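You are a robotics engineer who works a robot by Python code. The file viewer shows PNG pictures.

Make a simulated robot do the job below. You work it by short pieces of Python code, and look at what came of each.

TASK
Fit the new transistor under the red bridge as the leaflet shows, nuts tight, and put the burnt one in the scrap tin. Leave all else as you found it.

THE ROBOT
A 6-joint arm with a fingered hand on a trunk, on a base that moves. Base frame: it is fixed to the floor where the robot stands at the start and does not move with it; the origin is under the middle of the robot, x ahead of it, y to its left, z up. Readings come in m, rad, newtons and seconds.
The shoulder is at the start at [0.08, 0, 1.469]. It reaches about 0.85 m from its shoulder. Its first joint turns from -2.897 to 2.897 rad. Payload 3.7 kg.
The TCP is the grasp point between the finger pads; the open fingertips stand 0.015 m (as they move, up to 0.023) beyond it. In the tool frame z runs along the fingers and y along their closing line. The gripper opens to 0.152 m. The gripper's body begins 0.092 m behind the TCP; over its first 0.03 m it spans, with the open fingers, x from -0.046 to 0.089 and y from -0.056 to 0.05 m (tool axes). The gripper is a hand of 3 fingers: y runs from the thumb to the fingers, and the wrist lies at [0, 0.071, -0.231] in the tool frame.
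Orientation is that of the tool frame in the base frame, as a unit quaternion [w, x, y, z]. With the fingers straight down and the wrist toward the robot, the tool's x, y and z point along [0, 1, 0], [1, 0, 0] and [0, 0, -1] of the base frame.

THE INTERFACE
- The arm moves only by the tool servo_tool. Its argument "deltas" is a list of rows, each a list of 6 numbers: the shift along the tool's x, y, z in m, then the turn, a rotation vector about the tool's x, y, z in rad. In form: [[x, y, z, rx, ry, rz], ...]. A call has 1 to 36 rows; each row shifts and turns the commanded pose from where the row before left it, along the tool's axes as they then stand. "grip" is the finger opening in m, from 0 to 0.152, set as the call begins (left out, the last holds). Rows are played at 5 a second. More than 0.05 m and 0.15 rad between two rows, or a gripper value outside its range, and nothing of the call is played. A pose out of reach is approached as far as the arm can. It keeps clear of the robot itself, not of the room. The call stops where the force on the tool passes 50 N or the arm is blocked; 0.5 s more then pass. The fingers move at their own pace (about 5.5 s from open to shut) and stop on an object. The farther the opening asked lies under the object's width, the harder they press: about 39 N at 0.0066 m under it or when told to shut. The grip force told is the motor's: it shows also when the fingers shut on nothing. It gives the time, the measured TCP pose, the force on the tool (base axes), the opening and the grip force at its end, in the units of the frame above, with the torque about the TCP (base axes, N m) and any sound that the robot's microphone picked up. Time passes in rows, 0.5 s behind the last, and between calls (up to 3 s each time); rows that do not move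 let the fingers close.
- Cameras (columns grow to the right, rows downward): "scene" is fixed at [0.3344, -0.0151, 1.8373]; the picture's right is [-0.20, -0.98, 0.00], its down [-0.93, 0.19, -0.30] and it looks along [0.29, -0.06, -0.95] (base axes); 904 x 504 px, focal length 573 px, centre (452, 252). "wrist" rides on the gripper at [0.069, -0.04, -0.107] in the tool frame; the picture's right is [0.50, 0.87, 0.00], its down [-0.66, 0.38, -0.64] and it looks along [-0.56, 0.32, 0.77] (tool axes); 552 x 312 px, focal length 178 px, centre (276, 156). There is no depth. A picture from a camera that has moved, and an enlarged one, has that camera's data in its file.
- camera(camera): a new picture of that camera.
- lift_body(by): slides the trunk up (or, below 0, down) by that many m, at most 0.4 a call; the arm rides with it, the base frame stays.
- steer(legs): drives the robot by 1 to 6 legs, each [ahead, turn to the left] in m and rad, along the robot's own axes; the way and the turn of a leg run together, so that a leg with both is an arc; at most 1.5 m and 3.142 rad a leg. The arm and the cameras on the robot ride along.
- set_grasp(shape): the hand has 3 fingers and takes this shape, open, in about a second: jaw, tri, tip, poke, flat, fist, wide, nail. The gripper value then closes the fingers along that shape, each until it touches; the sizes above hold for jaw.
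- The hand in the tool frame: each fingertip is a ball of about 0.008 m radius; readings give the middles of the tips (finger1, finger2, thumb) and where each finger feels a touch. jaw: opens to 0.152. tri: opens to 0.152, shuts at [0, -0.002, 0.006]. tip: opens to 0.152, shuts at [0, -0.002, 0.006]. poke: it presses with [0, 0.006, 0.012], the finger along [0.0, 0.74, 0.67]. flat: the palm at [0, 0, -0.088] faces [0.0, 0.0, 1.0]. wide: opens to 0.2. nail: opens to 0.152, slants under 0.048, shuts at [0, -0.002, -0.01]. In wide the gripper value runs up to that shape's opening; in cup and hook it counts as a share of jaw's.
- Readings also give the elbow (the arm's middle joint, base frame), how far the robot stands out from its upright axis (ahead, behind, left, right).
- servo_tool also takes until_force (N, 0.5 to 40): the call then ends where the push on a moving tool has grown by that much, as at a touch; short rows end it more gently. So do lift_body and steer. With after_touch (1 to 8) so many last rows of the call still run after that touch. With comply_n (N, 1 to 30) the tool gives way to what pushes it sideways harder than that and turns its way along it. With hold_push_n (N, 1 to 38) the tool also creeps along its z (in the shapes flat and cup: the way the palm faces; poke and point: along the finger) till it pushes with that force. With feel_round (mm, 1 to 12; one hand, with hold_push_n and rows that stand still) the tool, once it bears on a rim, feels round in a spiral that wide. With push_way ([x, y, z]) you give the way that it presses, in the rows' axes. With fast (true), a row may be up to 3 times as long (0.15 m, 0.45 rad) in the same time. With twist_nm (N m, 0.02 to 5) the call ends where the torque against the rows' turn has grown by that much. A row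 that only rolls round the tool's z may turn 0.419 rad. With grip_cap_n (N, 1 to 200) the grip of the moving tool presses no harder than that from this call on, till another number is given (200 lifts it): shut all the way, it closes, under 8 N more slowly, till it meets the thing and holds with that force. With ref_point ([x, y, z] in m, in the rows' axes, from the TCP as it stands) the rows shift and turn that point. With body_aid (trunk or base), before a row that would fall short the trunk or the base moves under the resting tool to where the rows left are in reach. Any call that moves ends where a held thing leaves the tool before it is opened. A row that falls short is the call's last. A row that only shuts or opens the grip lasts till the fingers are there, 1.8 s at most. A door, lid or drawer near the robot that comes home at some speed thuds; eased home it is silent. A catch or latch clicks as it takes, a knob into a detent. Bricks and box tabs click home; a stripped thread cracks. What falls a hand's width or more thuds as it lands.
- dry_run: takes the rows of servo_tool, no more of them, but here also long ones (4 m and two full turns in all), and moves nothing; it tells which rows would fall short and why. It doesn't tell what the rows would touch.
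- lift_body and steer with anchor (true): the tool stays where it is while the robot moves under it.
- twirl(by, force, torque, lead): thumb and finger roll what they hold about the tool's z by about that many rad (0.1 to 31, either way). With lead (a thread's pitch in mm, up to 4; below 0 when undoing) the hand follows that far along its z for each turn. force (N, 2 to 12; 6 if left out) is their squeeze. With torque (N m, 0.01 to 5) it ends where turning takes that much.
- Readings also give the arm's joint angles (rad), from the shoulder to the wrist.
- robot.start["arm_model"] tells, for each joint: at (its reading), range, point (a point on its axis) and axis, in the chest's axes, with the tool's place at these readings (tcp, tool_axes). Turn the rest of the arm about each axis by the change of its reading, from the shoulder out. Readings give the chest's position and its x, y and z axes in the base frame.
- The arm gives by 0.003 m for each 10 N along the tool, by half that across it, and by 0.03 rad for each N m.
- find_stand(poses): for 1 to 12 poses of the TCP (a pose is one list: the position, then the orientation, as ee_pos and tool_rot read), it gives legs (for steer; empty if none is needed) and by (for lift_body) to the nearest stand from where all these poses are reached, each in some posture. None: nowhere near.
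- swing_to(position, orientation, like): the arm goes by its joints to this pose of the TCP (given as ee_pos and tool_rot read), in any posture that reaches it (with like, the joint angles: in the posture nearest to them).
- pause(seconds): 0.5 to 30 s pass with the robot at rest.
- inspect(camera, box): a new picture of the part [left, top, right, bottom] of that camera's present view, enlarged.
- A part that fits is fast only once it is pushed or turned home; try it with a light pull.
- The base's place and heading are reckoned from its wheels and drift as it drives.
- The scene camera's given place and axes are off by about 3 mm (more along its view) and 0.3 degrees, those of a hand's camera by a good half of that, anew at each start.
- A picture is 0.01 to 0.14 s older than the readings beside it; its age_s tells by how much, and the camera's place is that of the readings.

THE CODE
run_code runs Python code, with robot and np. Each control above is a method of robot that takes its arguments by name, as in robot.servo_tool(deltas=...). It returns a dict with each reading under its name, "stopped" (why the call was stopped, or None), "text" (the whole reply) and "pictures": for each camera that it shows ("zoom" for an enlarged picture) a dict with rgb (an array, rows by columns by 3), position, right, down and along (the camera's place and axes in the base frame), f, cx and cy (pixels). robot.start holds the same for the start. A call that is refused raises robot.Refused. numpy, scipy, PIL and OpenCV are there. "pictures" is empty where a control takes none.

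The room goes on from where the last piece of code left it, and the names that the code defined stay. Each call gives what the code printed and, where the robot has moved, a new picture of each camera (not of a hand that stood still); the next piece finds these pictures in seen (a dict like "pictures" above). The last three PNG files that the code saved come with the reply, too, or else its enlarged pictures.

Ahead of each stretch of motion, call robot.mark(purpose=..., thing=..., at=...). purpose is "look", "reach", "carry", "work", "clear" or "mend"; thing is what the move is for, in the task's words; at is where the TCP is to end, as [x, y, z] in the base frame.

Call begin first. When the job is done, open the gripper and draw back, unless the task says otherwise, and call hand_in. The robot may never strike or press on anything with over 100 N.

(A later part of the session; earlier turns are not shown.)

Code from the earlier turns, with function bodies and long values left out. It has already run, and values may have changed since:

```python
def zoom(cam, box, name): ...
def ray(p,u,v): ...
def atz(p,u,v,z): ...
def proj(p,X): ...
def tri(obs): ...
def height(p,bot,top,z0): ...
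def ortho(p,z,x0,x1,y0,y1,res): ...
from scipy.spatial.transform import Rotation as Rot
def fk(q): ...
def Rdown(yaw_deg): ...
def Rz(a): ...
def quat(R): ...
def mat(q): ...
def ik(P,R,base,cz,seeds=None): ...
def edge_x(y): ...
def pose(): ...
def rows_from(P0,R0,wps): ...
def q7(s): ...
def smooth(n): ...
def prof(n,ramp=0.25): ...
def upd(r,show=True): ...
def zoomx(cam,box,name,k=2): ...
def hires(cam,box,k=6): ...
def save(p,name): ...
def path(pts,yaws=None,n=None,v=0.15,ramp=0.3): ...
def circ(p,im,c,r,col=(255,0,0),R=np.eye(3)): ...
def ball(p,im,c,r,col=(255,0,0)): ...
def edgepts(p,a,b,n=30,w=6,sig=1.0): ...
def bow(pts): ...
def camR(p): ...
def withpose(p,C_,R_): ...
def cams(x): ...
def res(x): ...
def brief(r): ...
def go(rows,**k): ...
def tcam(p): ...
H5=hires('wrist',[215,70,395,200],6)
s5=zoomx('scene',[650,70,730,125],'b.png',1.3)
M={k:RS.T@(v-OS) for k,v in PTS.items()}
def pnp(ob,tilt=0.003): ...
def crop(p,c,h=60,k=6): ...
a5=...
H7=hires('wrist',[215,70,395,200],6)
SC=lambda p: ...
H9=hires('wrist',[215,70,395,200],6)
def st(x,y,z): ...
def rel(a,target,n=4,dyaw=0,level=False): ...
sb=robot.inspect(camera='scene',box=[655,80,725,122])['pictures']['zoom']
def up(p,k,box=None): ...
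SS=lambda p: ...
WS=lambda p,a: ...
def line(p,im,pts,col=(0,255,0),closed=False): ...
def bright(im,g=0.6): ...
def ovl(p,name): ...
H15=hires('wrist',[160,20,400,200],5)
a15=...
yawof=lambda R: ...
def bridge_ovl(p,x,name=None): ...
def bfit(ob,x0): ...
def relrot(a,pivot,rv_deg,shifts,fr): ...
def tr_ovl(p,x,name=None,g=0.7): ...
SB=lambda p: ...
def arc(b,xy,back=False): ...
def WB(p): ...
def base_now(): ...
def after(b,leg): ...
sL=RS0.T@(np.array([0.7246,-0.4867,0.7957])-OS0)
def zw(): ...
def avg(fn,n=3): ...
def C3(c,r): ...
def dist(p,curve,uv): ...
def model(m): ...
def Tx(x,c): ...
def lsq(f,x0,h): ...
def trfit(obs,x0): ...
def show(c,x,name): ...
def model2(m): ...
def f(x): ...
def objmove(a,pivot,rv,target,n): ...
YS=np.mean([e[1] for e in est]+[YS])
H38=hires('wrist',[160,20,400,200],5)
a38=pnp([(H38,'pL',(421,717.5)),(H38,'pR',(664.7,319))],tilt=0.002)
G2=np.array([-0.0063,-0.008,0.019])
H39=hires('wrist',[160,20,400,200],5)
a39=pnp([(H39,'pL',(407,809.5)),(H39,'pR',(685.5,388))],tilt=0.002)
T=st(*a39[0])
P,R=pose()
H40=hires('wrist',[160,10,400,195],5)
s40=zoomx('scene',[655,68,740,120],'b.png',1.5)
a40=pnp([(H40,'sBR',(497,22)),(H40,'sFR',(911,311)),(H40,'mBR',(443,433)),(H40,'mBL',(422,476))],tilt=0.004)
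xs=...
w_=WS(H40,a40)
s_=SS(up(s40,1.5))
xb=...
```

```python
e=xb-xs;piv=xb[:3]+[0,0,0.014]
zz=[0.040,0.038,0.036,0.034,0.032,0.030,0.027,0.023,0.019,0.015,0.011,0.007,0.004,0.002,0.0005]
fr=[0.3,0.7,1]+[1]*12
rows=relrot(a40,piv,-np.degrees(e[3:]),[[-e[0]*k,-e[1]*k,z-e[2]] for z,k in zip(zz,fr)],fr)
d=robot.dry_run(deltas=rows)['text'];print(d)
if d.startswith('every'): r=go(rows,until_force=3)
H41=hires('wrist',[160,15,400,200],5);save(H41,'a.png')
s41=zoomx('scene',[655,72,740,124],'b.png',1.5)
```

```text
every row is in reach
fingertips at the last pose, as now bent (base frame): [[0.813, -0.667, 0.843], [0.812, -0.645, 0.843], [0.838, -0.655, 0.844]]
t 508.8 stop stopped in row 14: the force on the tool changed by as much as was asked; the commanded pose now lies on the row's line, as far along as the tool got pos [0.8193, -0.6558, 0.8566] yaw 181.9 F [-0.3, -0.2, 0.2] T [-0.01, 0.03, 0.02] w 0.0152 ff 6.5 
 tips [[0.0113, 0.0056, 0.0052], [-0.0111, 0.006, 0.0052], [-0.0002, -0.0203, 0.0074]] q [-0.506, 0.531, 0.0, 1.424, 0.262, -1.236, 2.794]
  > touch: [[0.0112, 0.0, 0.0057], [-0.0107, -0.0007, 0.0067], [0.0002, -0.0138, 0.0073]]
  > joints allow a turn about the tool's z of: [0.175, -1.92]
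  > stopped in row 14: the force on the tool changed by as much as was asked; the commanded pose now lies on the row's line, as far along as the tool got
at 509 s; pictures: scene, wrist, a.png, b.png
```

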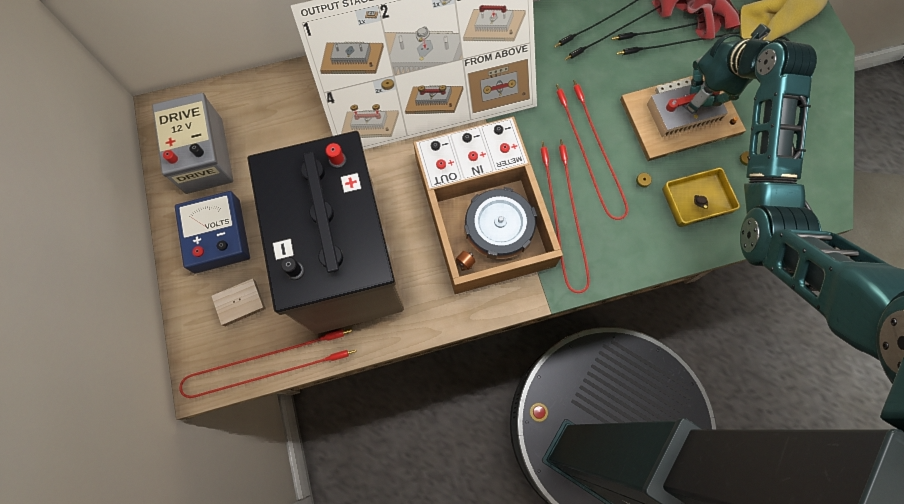

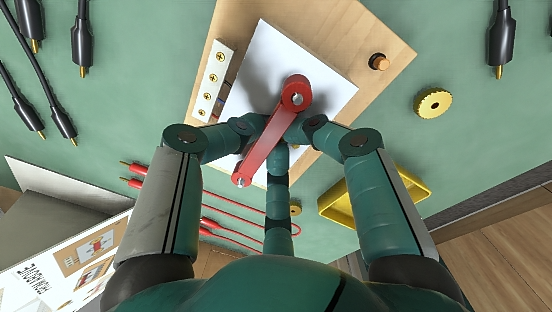

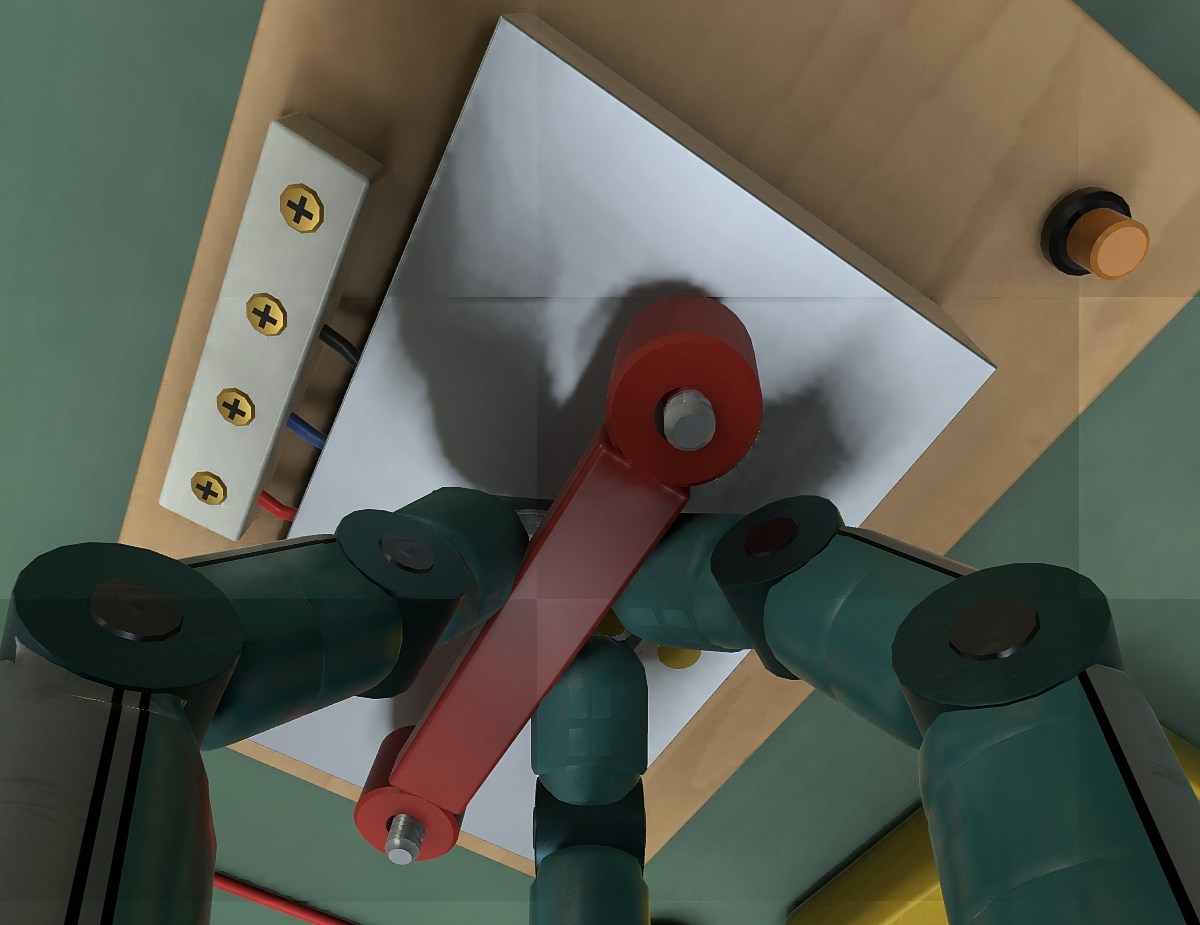

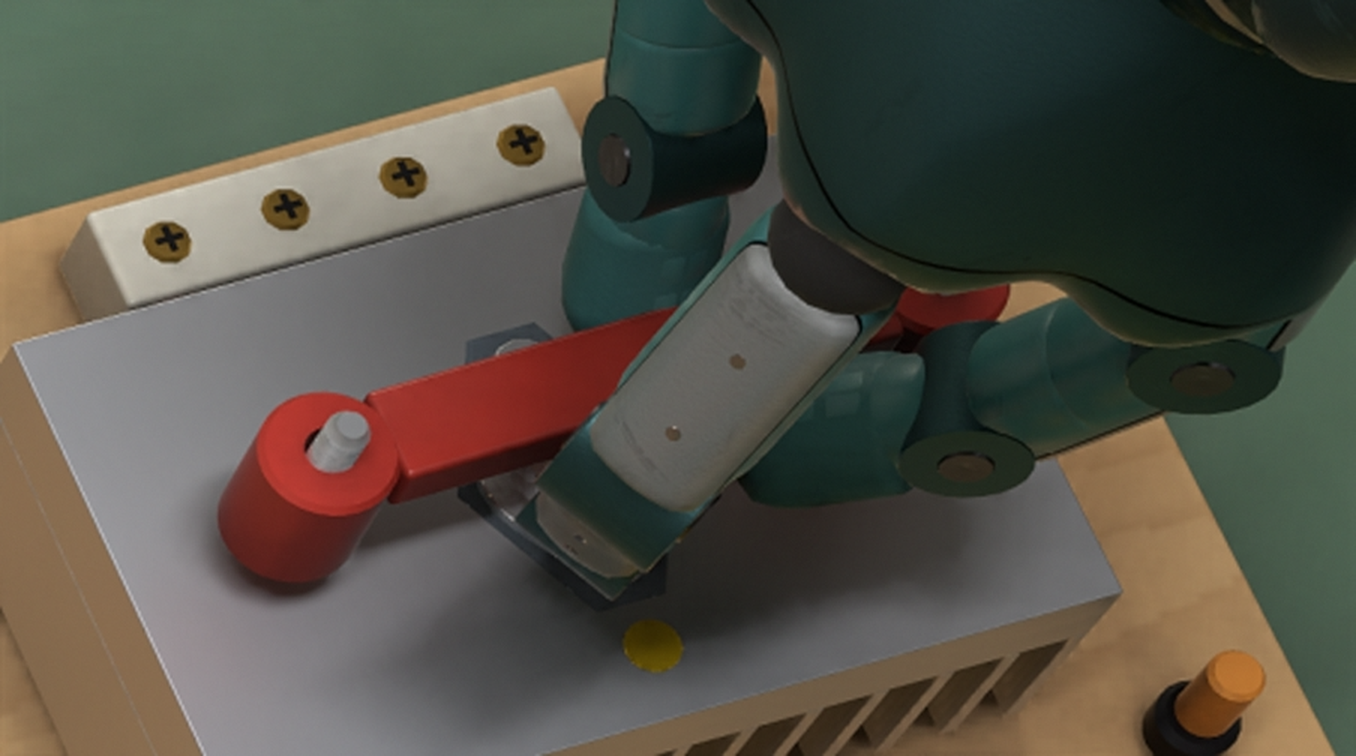

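```python
a41=pnp([(H41,'sBR',(501,17)),(H41,'sFR',(997,368)),(H41,'studL',(400.5,857)),(H41,'studR',(691,432))],tilt=0.004)
w_=WS(H41,a41);s_=SS(up(s41,1.5))
xb=bfit([(w_,'c',-.0443,.0175,(684.5,416)),(w_,'c',.0443,.0175,(405,827)),(s_,'c',.0443,.0175,(332,449)),(w_,'e',-.0443,0,(690,294)),(w_,'e',.0443,0,(408,726)),(s_,'e',.0443,0,(297,583)),(s_,'e',.0443,0,(219,516))],np.array([0,0,0.007,0,0,0]))
e=xb-xs
if np.abs(e[:2]).max()<0.0015 and np.abs(np.degrees(e[3:])).max()<6:
    zz=np.linspace(e[2],0.0003,7)[1:];fr=[0.6]+[1]*5
    r=go(relrot(a41,xb[:3]+[0,0,0.014],-np.degrees(e[3:]),[[-e[0]*k,-e[1]*k,z-e[2]] for z,k in zip(zz,fr)],fr),until_force=4)
H42=hires('wrist',[160,15,400,200],5);save(H42,'a.png')
s42=zoomx('scene',[655,72,740,124],'b.png',1.5)
```

```text
tcp in stage mm [-7.0942 -7.7453 26.2517] yaw 179.89 z axis [ 0.0637  0.0078 -0.9979] res [-0.5 -0.1 -0.1  0.9  0.3 -0.   0.4 -0.6  0.5  0. ]
bridge mm [0.529  0.0474 7.8711] deg [-1.5407  2.2876  0.002 ] [-0.1 -0.5  0.4  0.2 -0.7  0.6 -0.7  0.2 -0.9 -0.7]
t 510.1 stop stopped in row 4: the force on the tool changed by as much as was asked; the commanded pose now lies on the row's line, as far along as the tool got pos [0.8188, -0.6552, 0.8552] yaw 181.7 F [-0.5, 0.6, -0.2] T [0.01, 0.01, 0.01] w 0.0153 ff 6.0 
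 tips [[0.0102, 0.0054, 0.0043], [-0.0098, 0.0058, 0.005], [-0.0002, -0.0203, 0.0074]] q [-0.485, 0.506, 0.0, 1.45, 0.312, -1.213, 2.782]
  > touch: [[0.0099, -0.0008, 0.0057], [-0.0099, 0.0005, 0.0089], [0.0004, -0.015, 0.0061]]
  > joints allow a turn about the tool's z of: [0.175, -2.094]
  > stopped in row 4: the force on the tool changed by as much as was asked; the commanded pose now lies on the row's line, as far along as the tool got
at 510 s; pictures: scene, wrist, a.png, b.png
```

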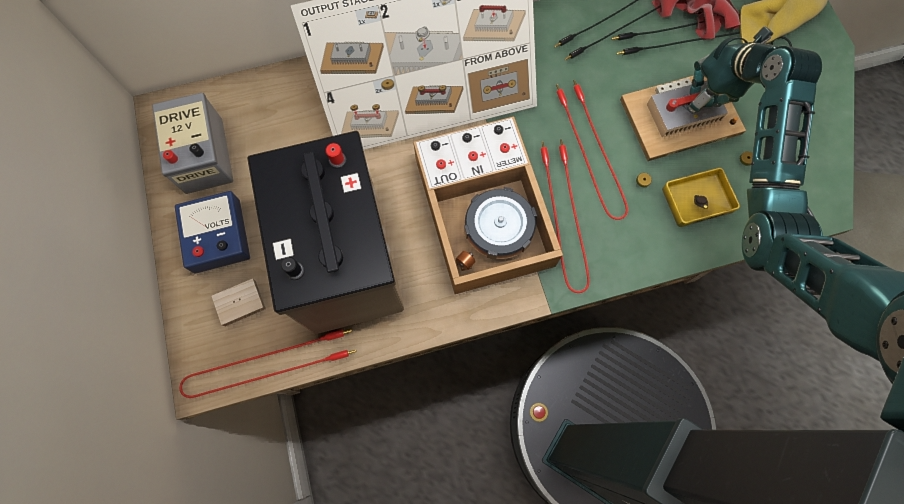

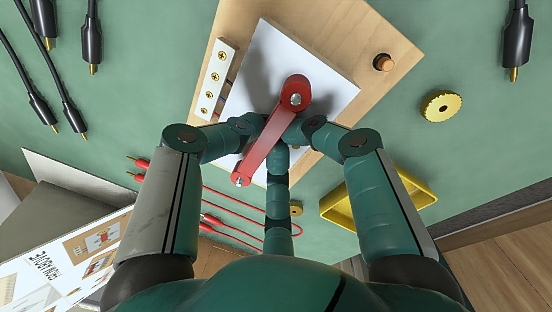

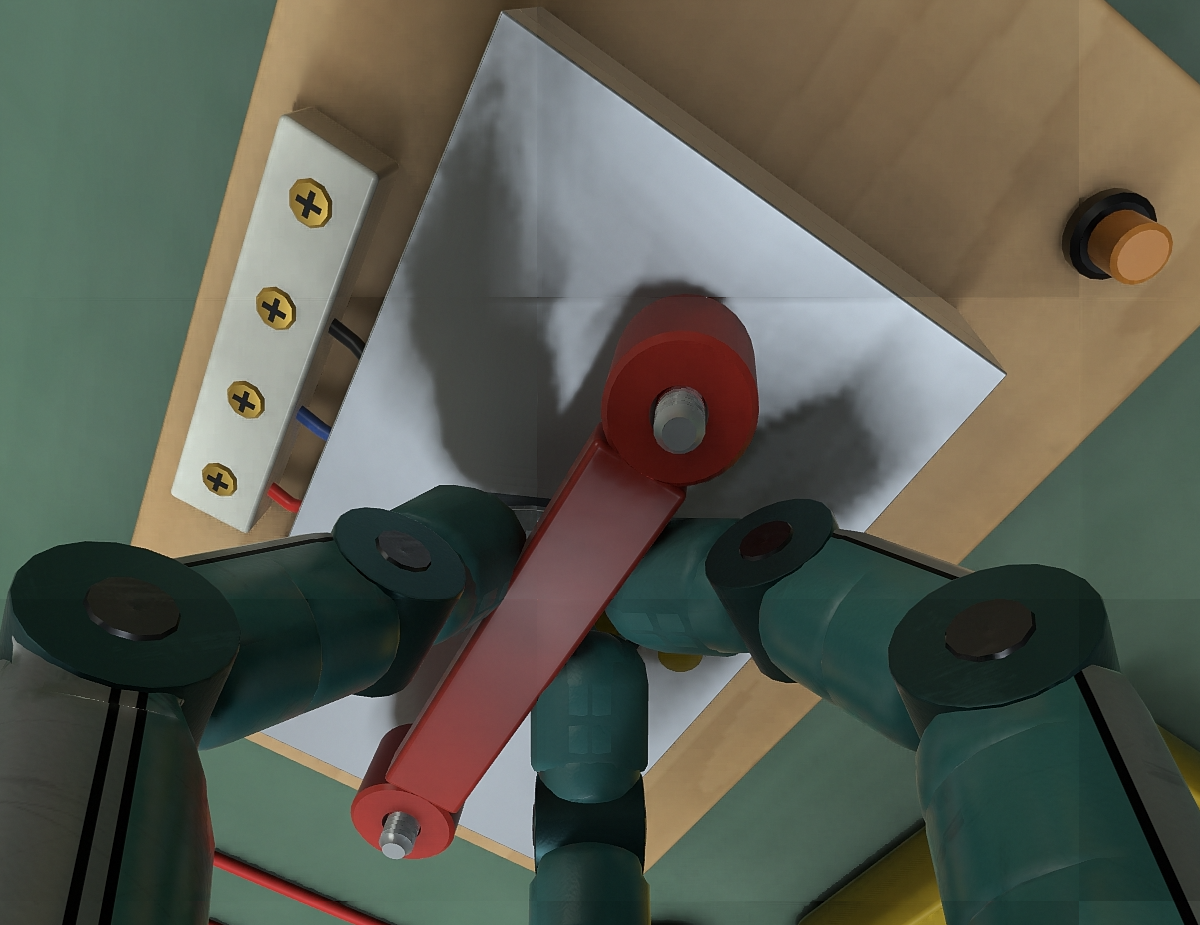

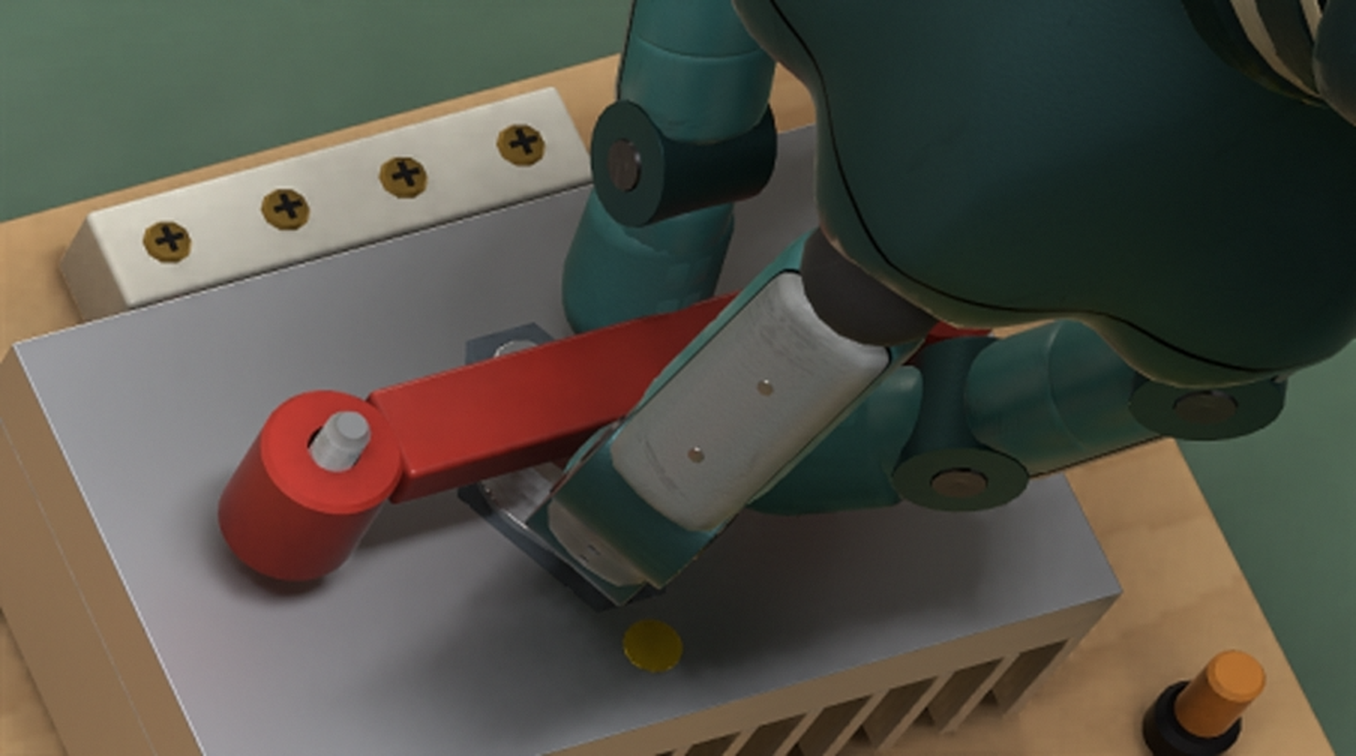

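```python
r=go([[0]*6],grip=0.034)
H43=hires('wrist',[160,15,400,200],5);save(H43,'a.png')
s43=robot.inspect(camera='scene',box=[655,72,740,124])['pictures']['zoom'];bridge_ovl(SS(up(s43,1.5)),xs,'b.png');
```

```text
t 511.0 stop None pos [0.8185, -0.6549, 0.8547] yaw 181.7 F [0.3, -0.3, 0.2] T [0.0, 0.01, 0.02] w 0.0345 ff 0.0 
 tips [[0.0219, 0.0128, 0.0064], [-0.023, 0.0128, 0.0069], [0.0, -0.026, 0.0063]] q [-0.485, 0.504, 0.0, 1.452, 0.312, -1.211, 2.782]
  > mean force: [-0.57, 0.06, 0.6]
  > joints allow a turn about the tool's z of: [0.175, -2.094]
at 511 s; pictures: scene, wrist, a.png, b.png
```

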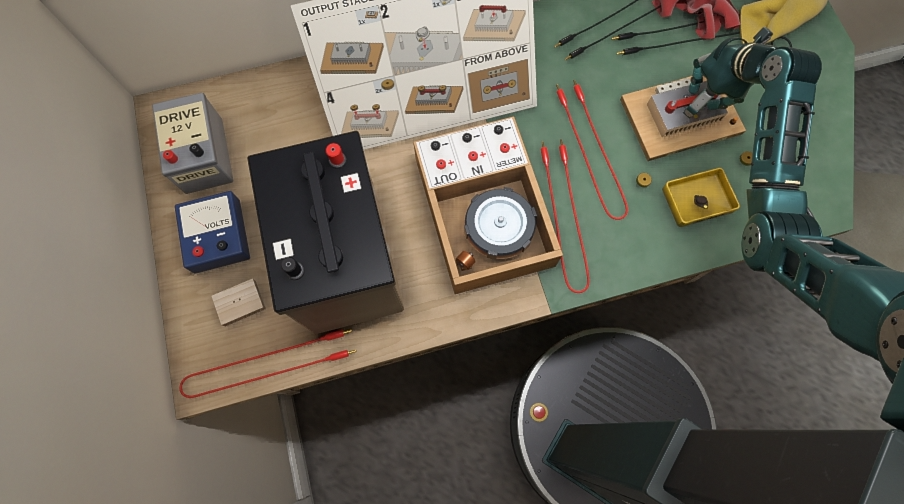

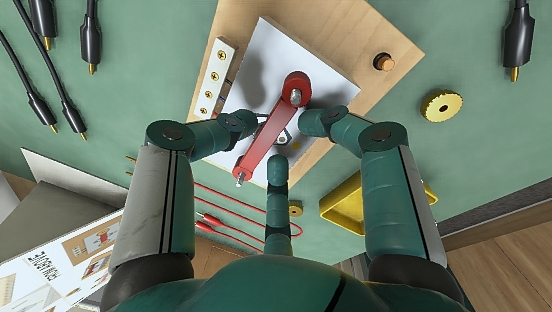

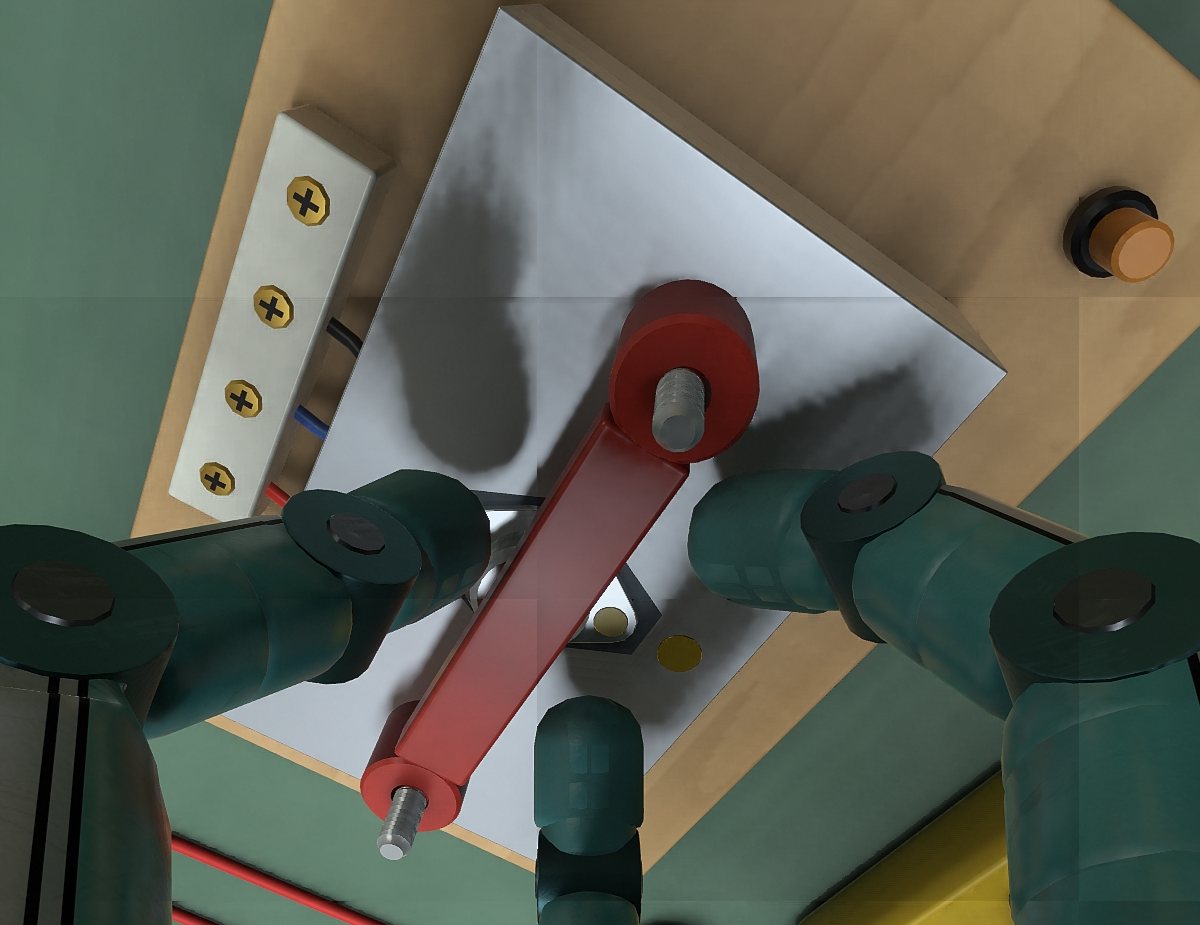

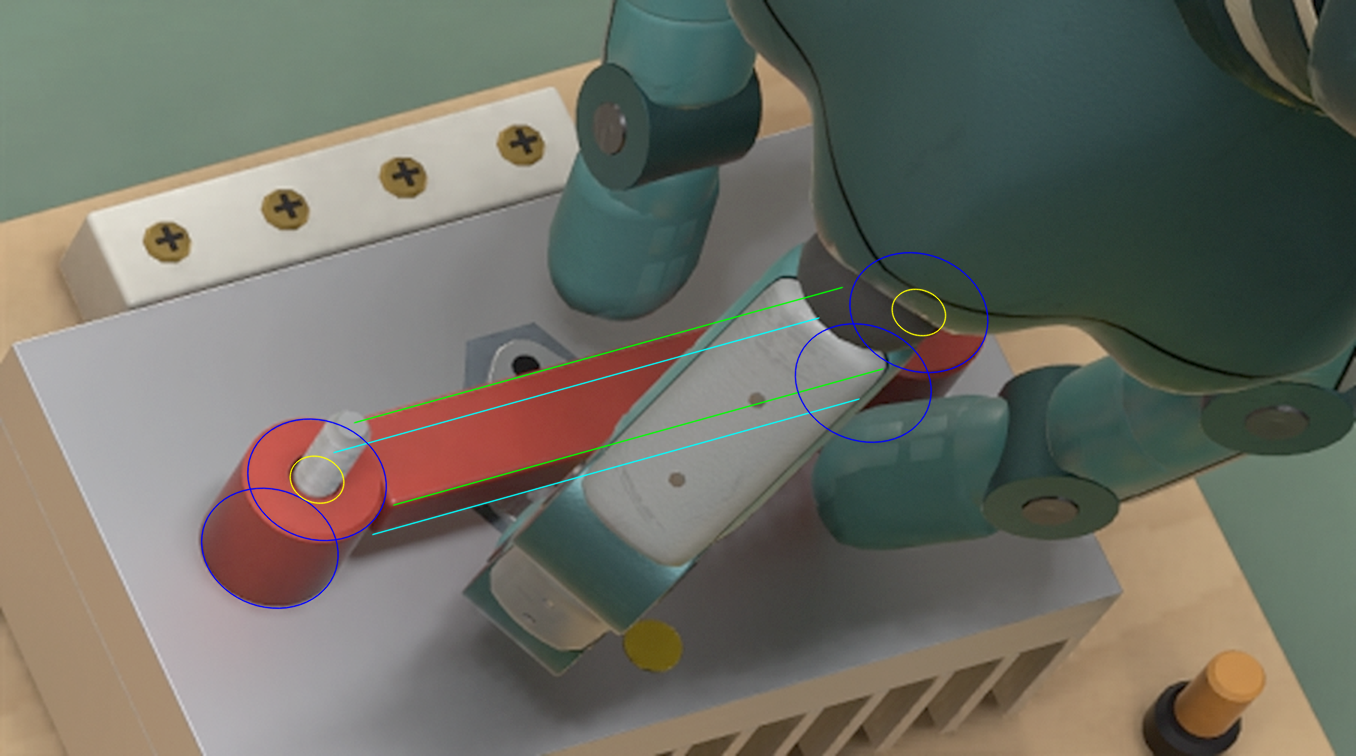

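```python
T=st(*sL)
robot.mark(purpose='reach',thing='left nut',at=[*map(float,T)])
P,R=pose()
r=go(path([P+[0,0,0.04],P+[0,0,0.065],T+[0.02,-0.02,0.125],T+[0,0,0.07],T+[0,0,0.022]],220.4+YS,v=0.14),grip=0.038)
H44=hires('wrist',[215,55,395,185],6);save(H44,'a.png')
s44=robot.inspect(camera='scene',box=[655,80,725,122])['pictures']['zoom'];bridge_ovl(SS(up(s44,1.5)),xs,'b.png')
s44n=zoomx('scene',[625,163,665,191],'c.png',1)
```

```text
t 514.1 stop None pos [0.7082, -0.5184, 0.8168] yaw 222.6 F [0.5, -0.2, 0.3] T [0.02, 0.01, 0.04] w 0.0368 ff 0.1 
 tips [[0.0222, 0.013, 0.0061], [-0.024, 0.0142, 0.0075], [-0.0002, -0.0266, 0.0059]] q [-0.682, 0.22, 0.0, 1.791, 0.52, -1.527, 2.358]
  > joints allow a turn about the tool's z of: [0.524, -0.873]
at 514 s; pictures: scene, wrist, a.png, b.png, c.png
```

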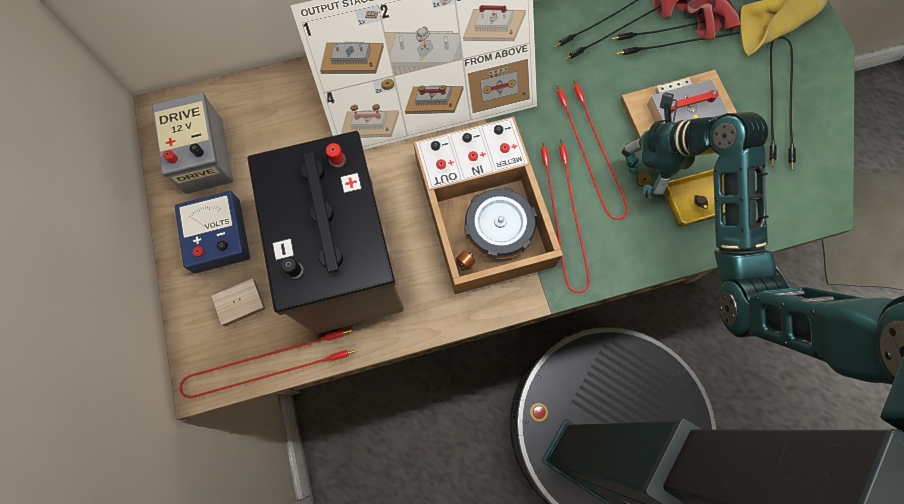

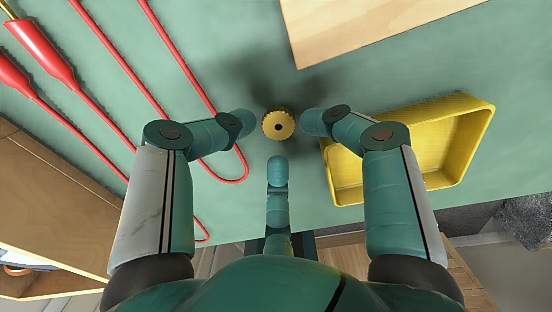

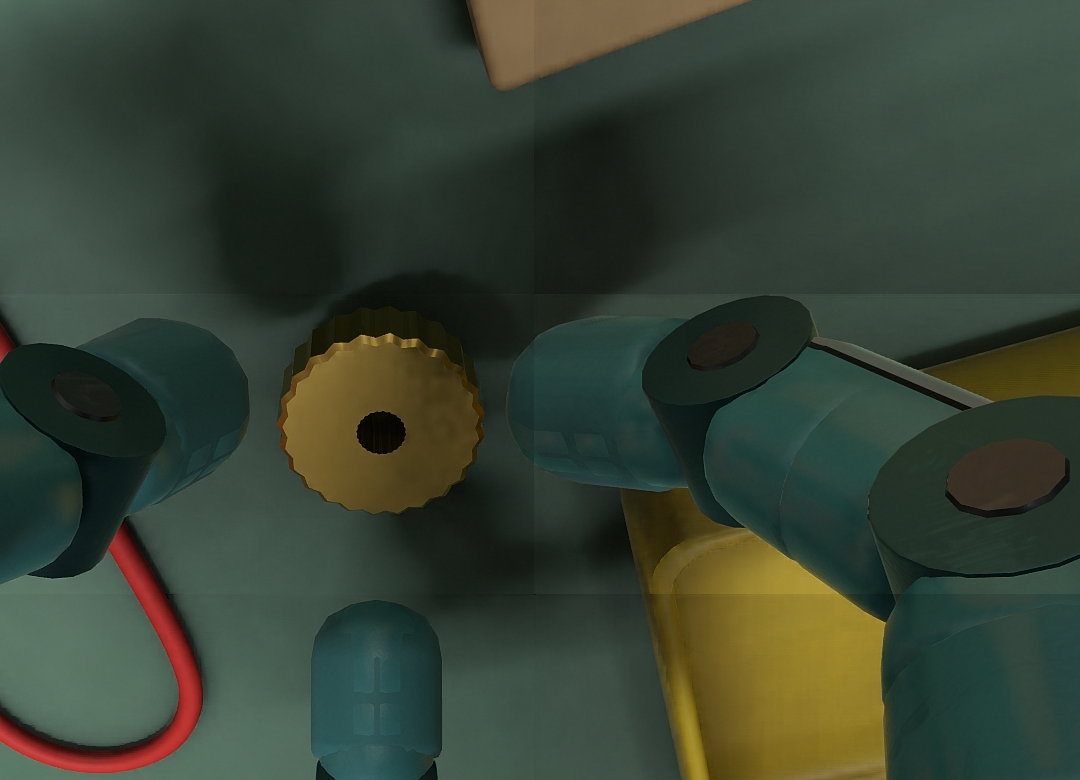

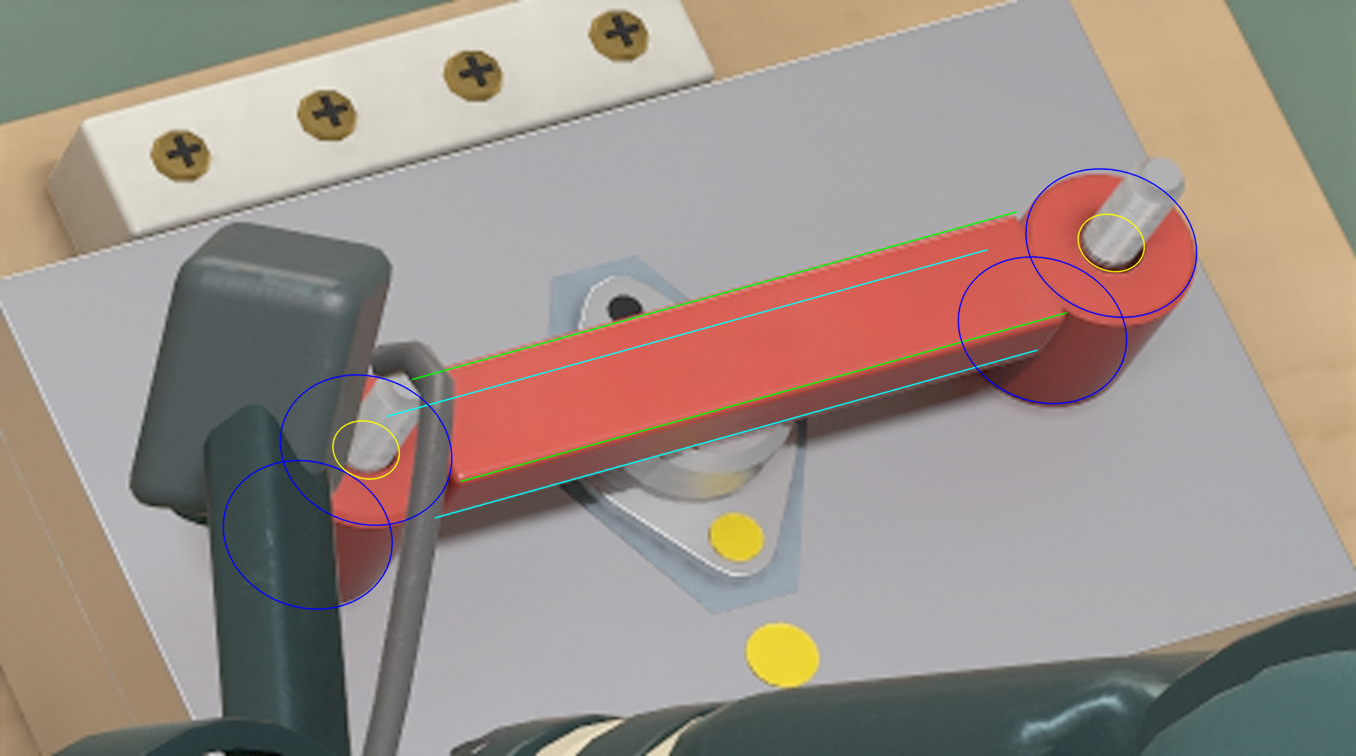

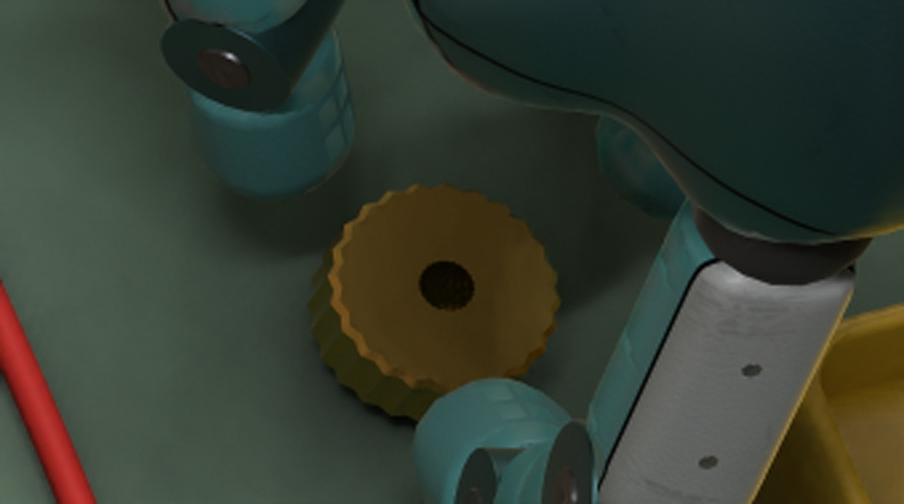

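```python
def nutpos(p,uv,l,r_,v):
    c=tcam(p);from scipy.optimize import brentq
    z=brentq(lambda z:np.linalg.norm(atz(c,l,v,z+.001)-atz(c,r_,v,z+.001))-0.02867,-0.03,0.08);return atz(c,*uv,z)
n9=nutpos(H9,(380,444.5),263,496,436);n44=nutpos(H44,(381,432.5),279,485,426);n7=nutpos(H7,(378,441.5),262,494,433);print(n9,n44,n7)
dz=np.mean([n44[2]-n9[2],0.022,0.0211])-0.0008;xy=atz(tcam(H44),381,432.5,n9[2]+dz+0.0008)[:2]-n7[:2];print(xy,dz)
ss=prof(6,0.3);w=np.array([[xy[0]*min(1,1.6*s),xy[1]*min(1,1.6*s),dz*s,0,0,0] for s in np.r_[0,ss]])
r=go(np.diff(w,axis=0).tolist(),until_force=2)
r=go([[0]*6]*2,grip=0.0,grip_cap_n=8)
H45=hires('wrist',[215,70,395,200],6);save(H45,'a.png')
```

```text
[0.0005 0.0002 0.0009] [0.0012 0.0003 0.0239] [0.0003 0.0001 0.0016]
[ 0.0014 -0.0001] 0.0212306457551662
t 516.1 stop stopped in row 6: the force on the tool changed by as much as was asked; the commanded pose now lies on the row's line, as far along as the tool got pos [0.7078, -0.5219, 0.7978] yaw 222.4 F [0.5, -0.2, 0.2] T [0.02, 0.01, -0.04] w 0.0367 ff 0.0 
 tips [[0.0237, 0.0124, 0.0055], [-0.0231, 0.014, 0.0062], [-0.0002, -0.0266, 0.0059]] q [-0.677, 0.206, 0.0, 1.728, 0.525, -1.461, 2.321]
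  > touch: [-, [-0.0231, 0.0122, 0.0154], -]
  > joints allow a turn about the tool's z of: [0.524, -1.047]
  > stopped in row 6: the force on the tool changed by as much as was asked; the commanded pose now lies on the row's line, as far along as the tool got
t 517.4 stop None pos [0.7079, -0.5219, 0.7975] yaw 222.4 F [0.1, 0.4, 0.1] T [0.03, 0.01, -0.02] w 0.0227 ff 7.6 
 tips [[0.0164, 0.0084, 0.0061], [-0.0171, 0.0099, 0.0064], [0.0003, -0.0203, 0.0058]] q [-0.677, 0.206, 0.0, 1.728, 0.525, -1.461, 2.32]
  > mean force: [-0.32, -0.18, 0.43]
  > touch: [[0.0111, 0.0062, 0.0062], [-0.0121, 0.007, 0.0059], [0.0002, -0.0141, 0.006]]
  > joints allow a turn about the tool's z of: [0.524, -1.047]
at 517 s; pictures: scene, wrist, a.png
```

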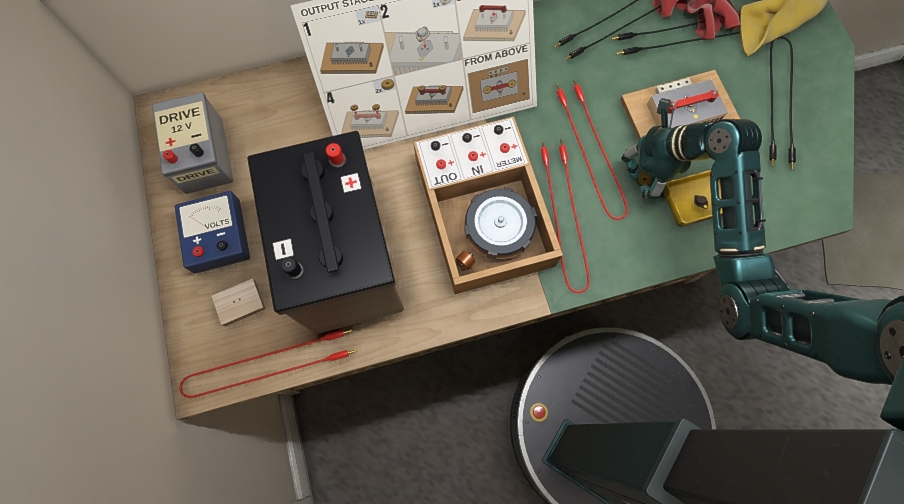

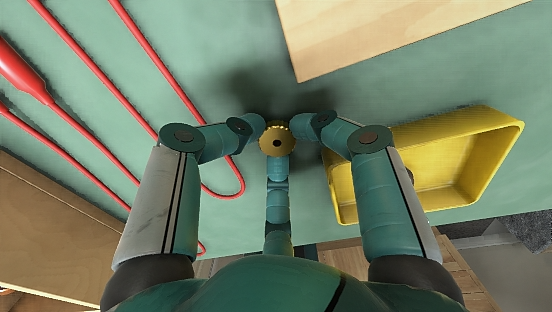

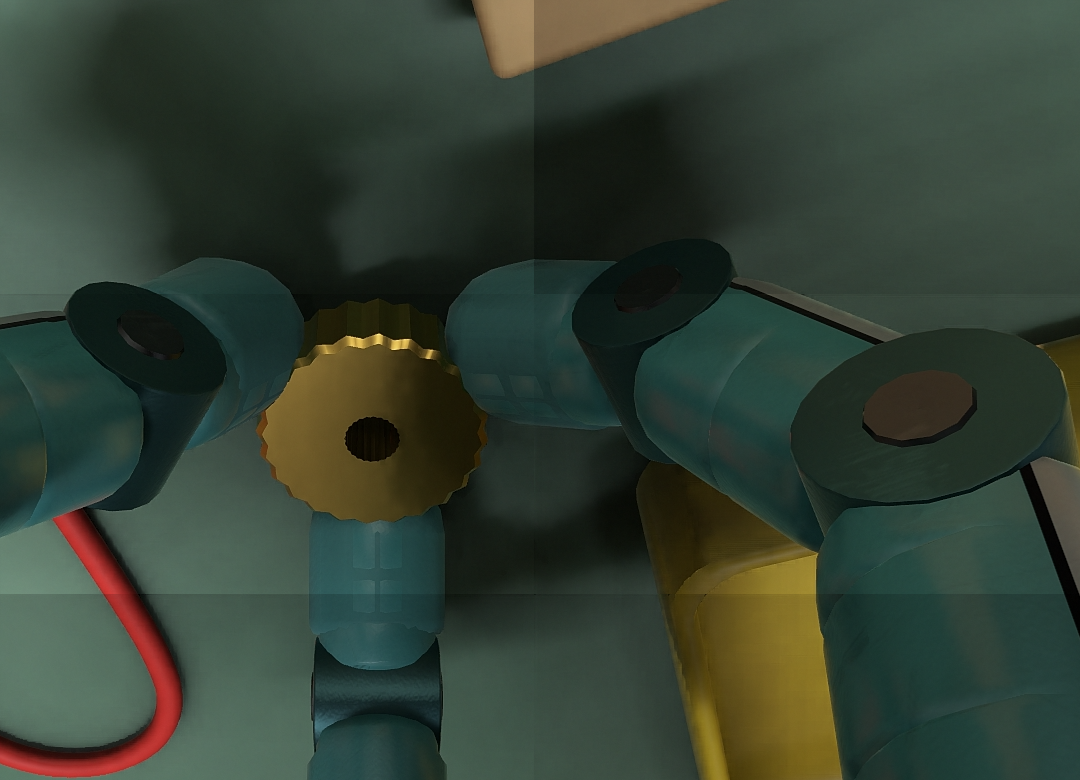

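```python
T=st(0,0.0443,0.039)
robot.mark(purpose='carry',thing='left nut',at=[*map(float,T)])
P,R=pose()
rows=path([P+[0,0,0.07],P+[0,0,0.125],T+[-0.03,0.02,0.06],T+[0,0,0.05],T+[0,0,0.015]],255+YS,v=0.12)
d=robot.dry_run(deltas=rows)['text'];print(d)
if d.startswith('every'): r=go(rows)
H46=hires('wrist',[190,20,410,185],5.5);save(H46,'a.png')
s46=zoomx('scene',[645,68,725,122],'b.png',1.5)
```

```text
every row is in reach
fingertips at the last pose, as now bent (base frame): [[0.839, -0.613, 0.877], [0.807, -0.607, 0.877], [0.83, -0.582, 0.877]]
t 520.9 stop None pos [0.8266, -0.6019, 0.8834] yaw 257.0 F [0.4, -0.4, -0.2] T [0.01, 0.0, -0.03] w 0.0226 ff 7.6 
 tips [[0.0164, 0.0084, 0.0061], [-0.0171, 0.0099, 0.0064], [0.0003, -0.0203, 0.0058]] q [-0.531, 0.817, 0.0, 0.997, 0.719, -1.801, 1.674]
  > touch: [[0.0111, 0.0055, 0.0065], [-0.0127, 0.0071, 0.0056], [-0.0009, -0.0139, 0.0064]]
  > joints allow a turn about the tool's z of: [1.222, -0.698]
at 521 s; pictures: scene, wrist, a.png, b.png
```

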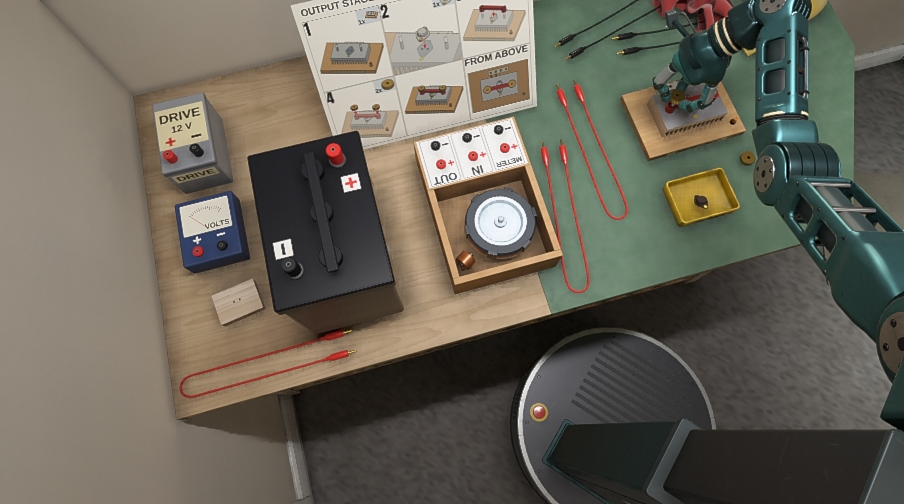

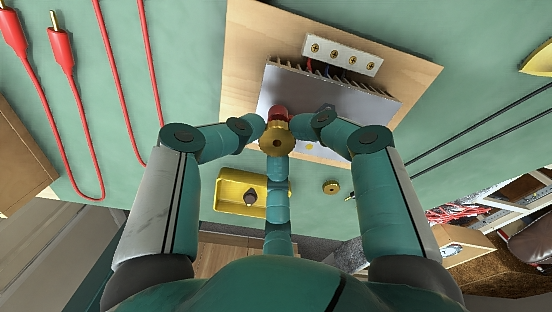

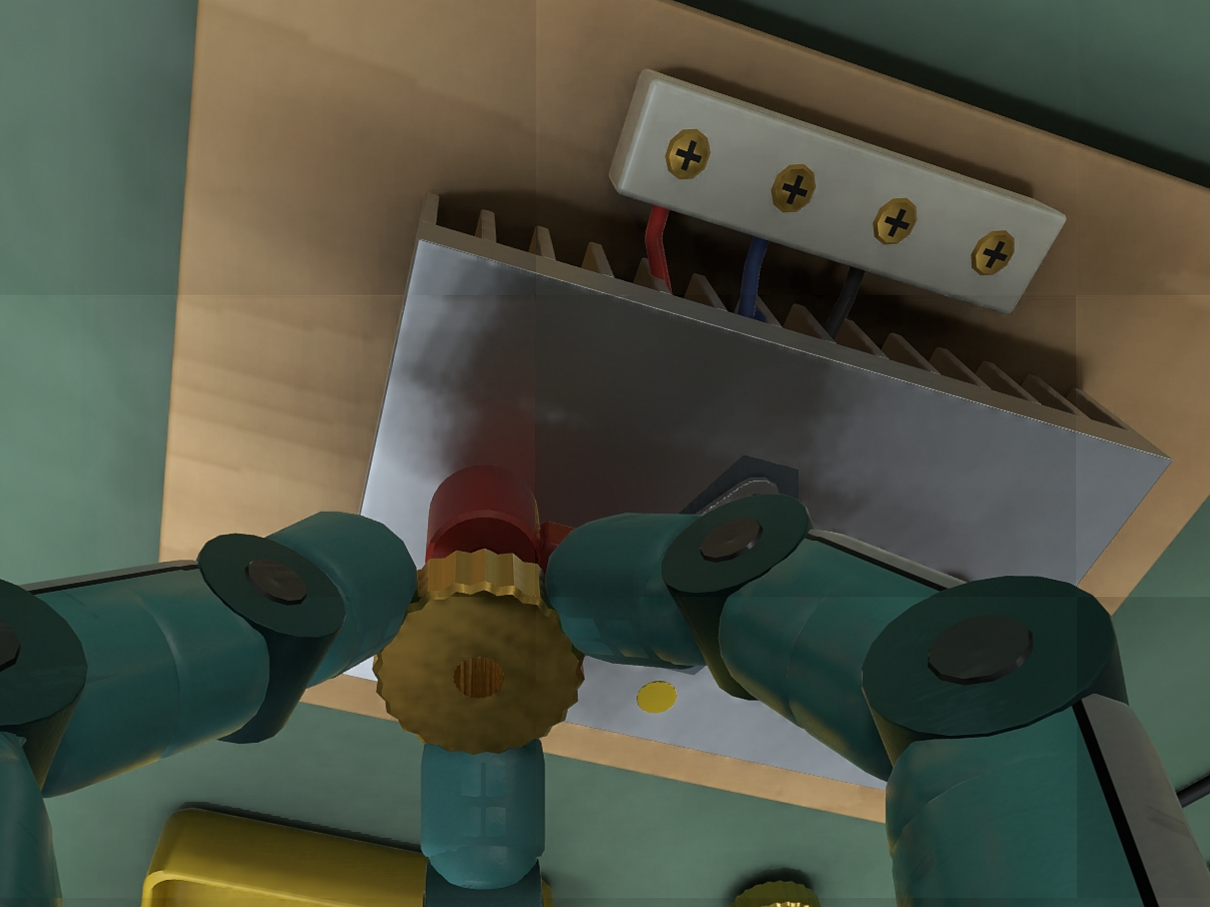

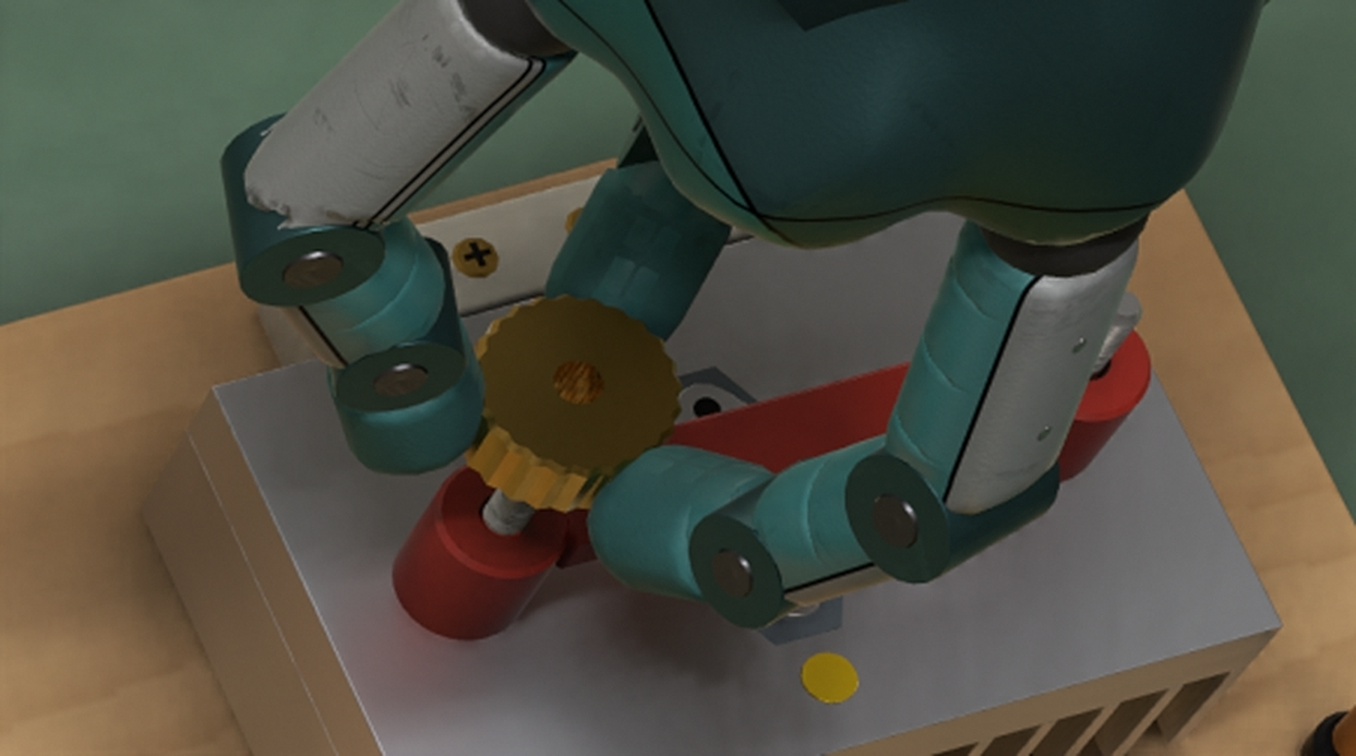

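```python
a46=pnp([(H46,'sBL',(419,239)),(H46,'sBR',(1172,460)),(H46,'dot',(656.5,697)),(H46,'mBL',(744,455)),(H46,'mBR',(798,469))],tilt=0.003)
X,e_=tri([(WS(H46,a46),479,677.5),(SS(up(s46,1.5)),578.5,382.5)]);print(X*1e3,e_)
def nut_ovl(c,X,rv=(0,0,0)):
    im=bright(c['rgb'],0.7);R=Rot.from_rotvec(np.radians(rv)).as_matrix()
    circ(c,im,X,0.0034,(0,0,255),R);circ(c,im,X+R@[0,0,-0.001],0.01433,(255,0,0),R);circ(c,im,X+R@[0,0,-0.0102],0.01433,(0,255,0),R);return im
def around(c,X,h,k):
    u,v=proj(c,X);return up(c,k,(int(u-h),int(v-h),int(u-h)+2*h,int(v-h)+2*h))
def nutview(cw,cs,X,rv=(0,0,0)): return np.hstack([nut_ovl(around(cw,X-[0,0,.004],125,3),X,rv),nut_ovl(around(cs,X-[0,0,.004],75,5),X,rv)])
save(nutview(WS(H46,a46),SS(s46),X),'a.png')
X5,e_=tri([(WS(H5,a5),380.5,423.3),(SS(up(s5,1.3)),417.5,362.5)]);print(X5*1e3,e_);save(nutview(WS(H5,a5),SS(s5),X5),'b.png')
```

```text
tcp in stage mm [ 1.0391 45.0455 52.3203] yaw 255.14 z axis [ 0.0003  0.0001 -1.    ] res [-0.  -0.5 -0.  -0.4  0.4 -0.5 -0.3  0.4  0.   1.1  0.  -0.1]
[ 1.2758 45.6589 50.2935] [8.639513268251714e-05, 8.639513268255008e-05]
[-0.0464 44.3078 33.9557] [5.561074153525051e-05, 5.561074153529877e-05]
at 521 s; pictures: a.png, b.png
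```

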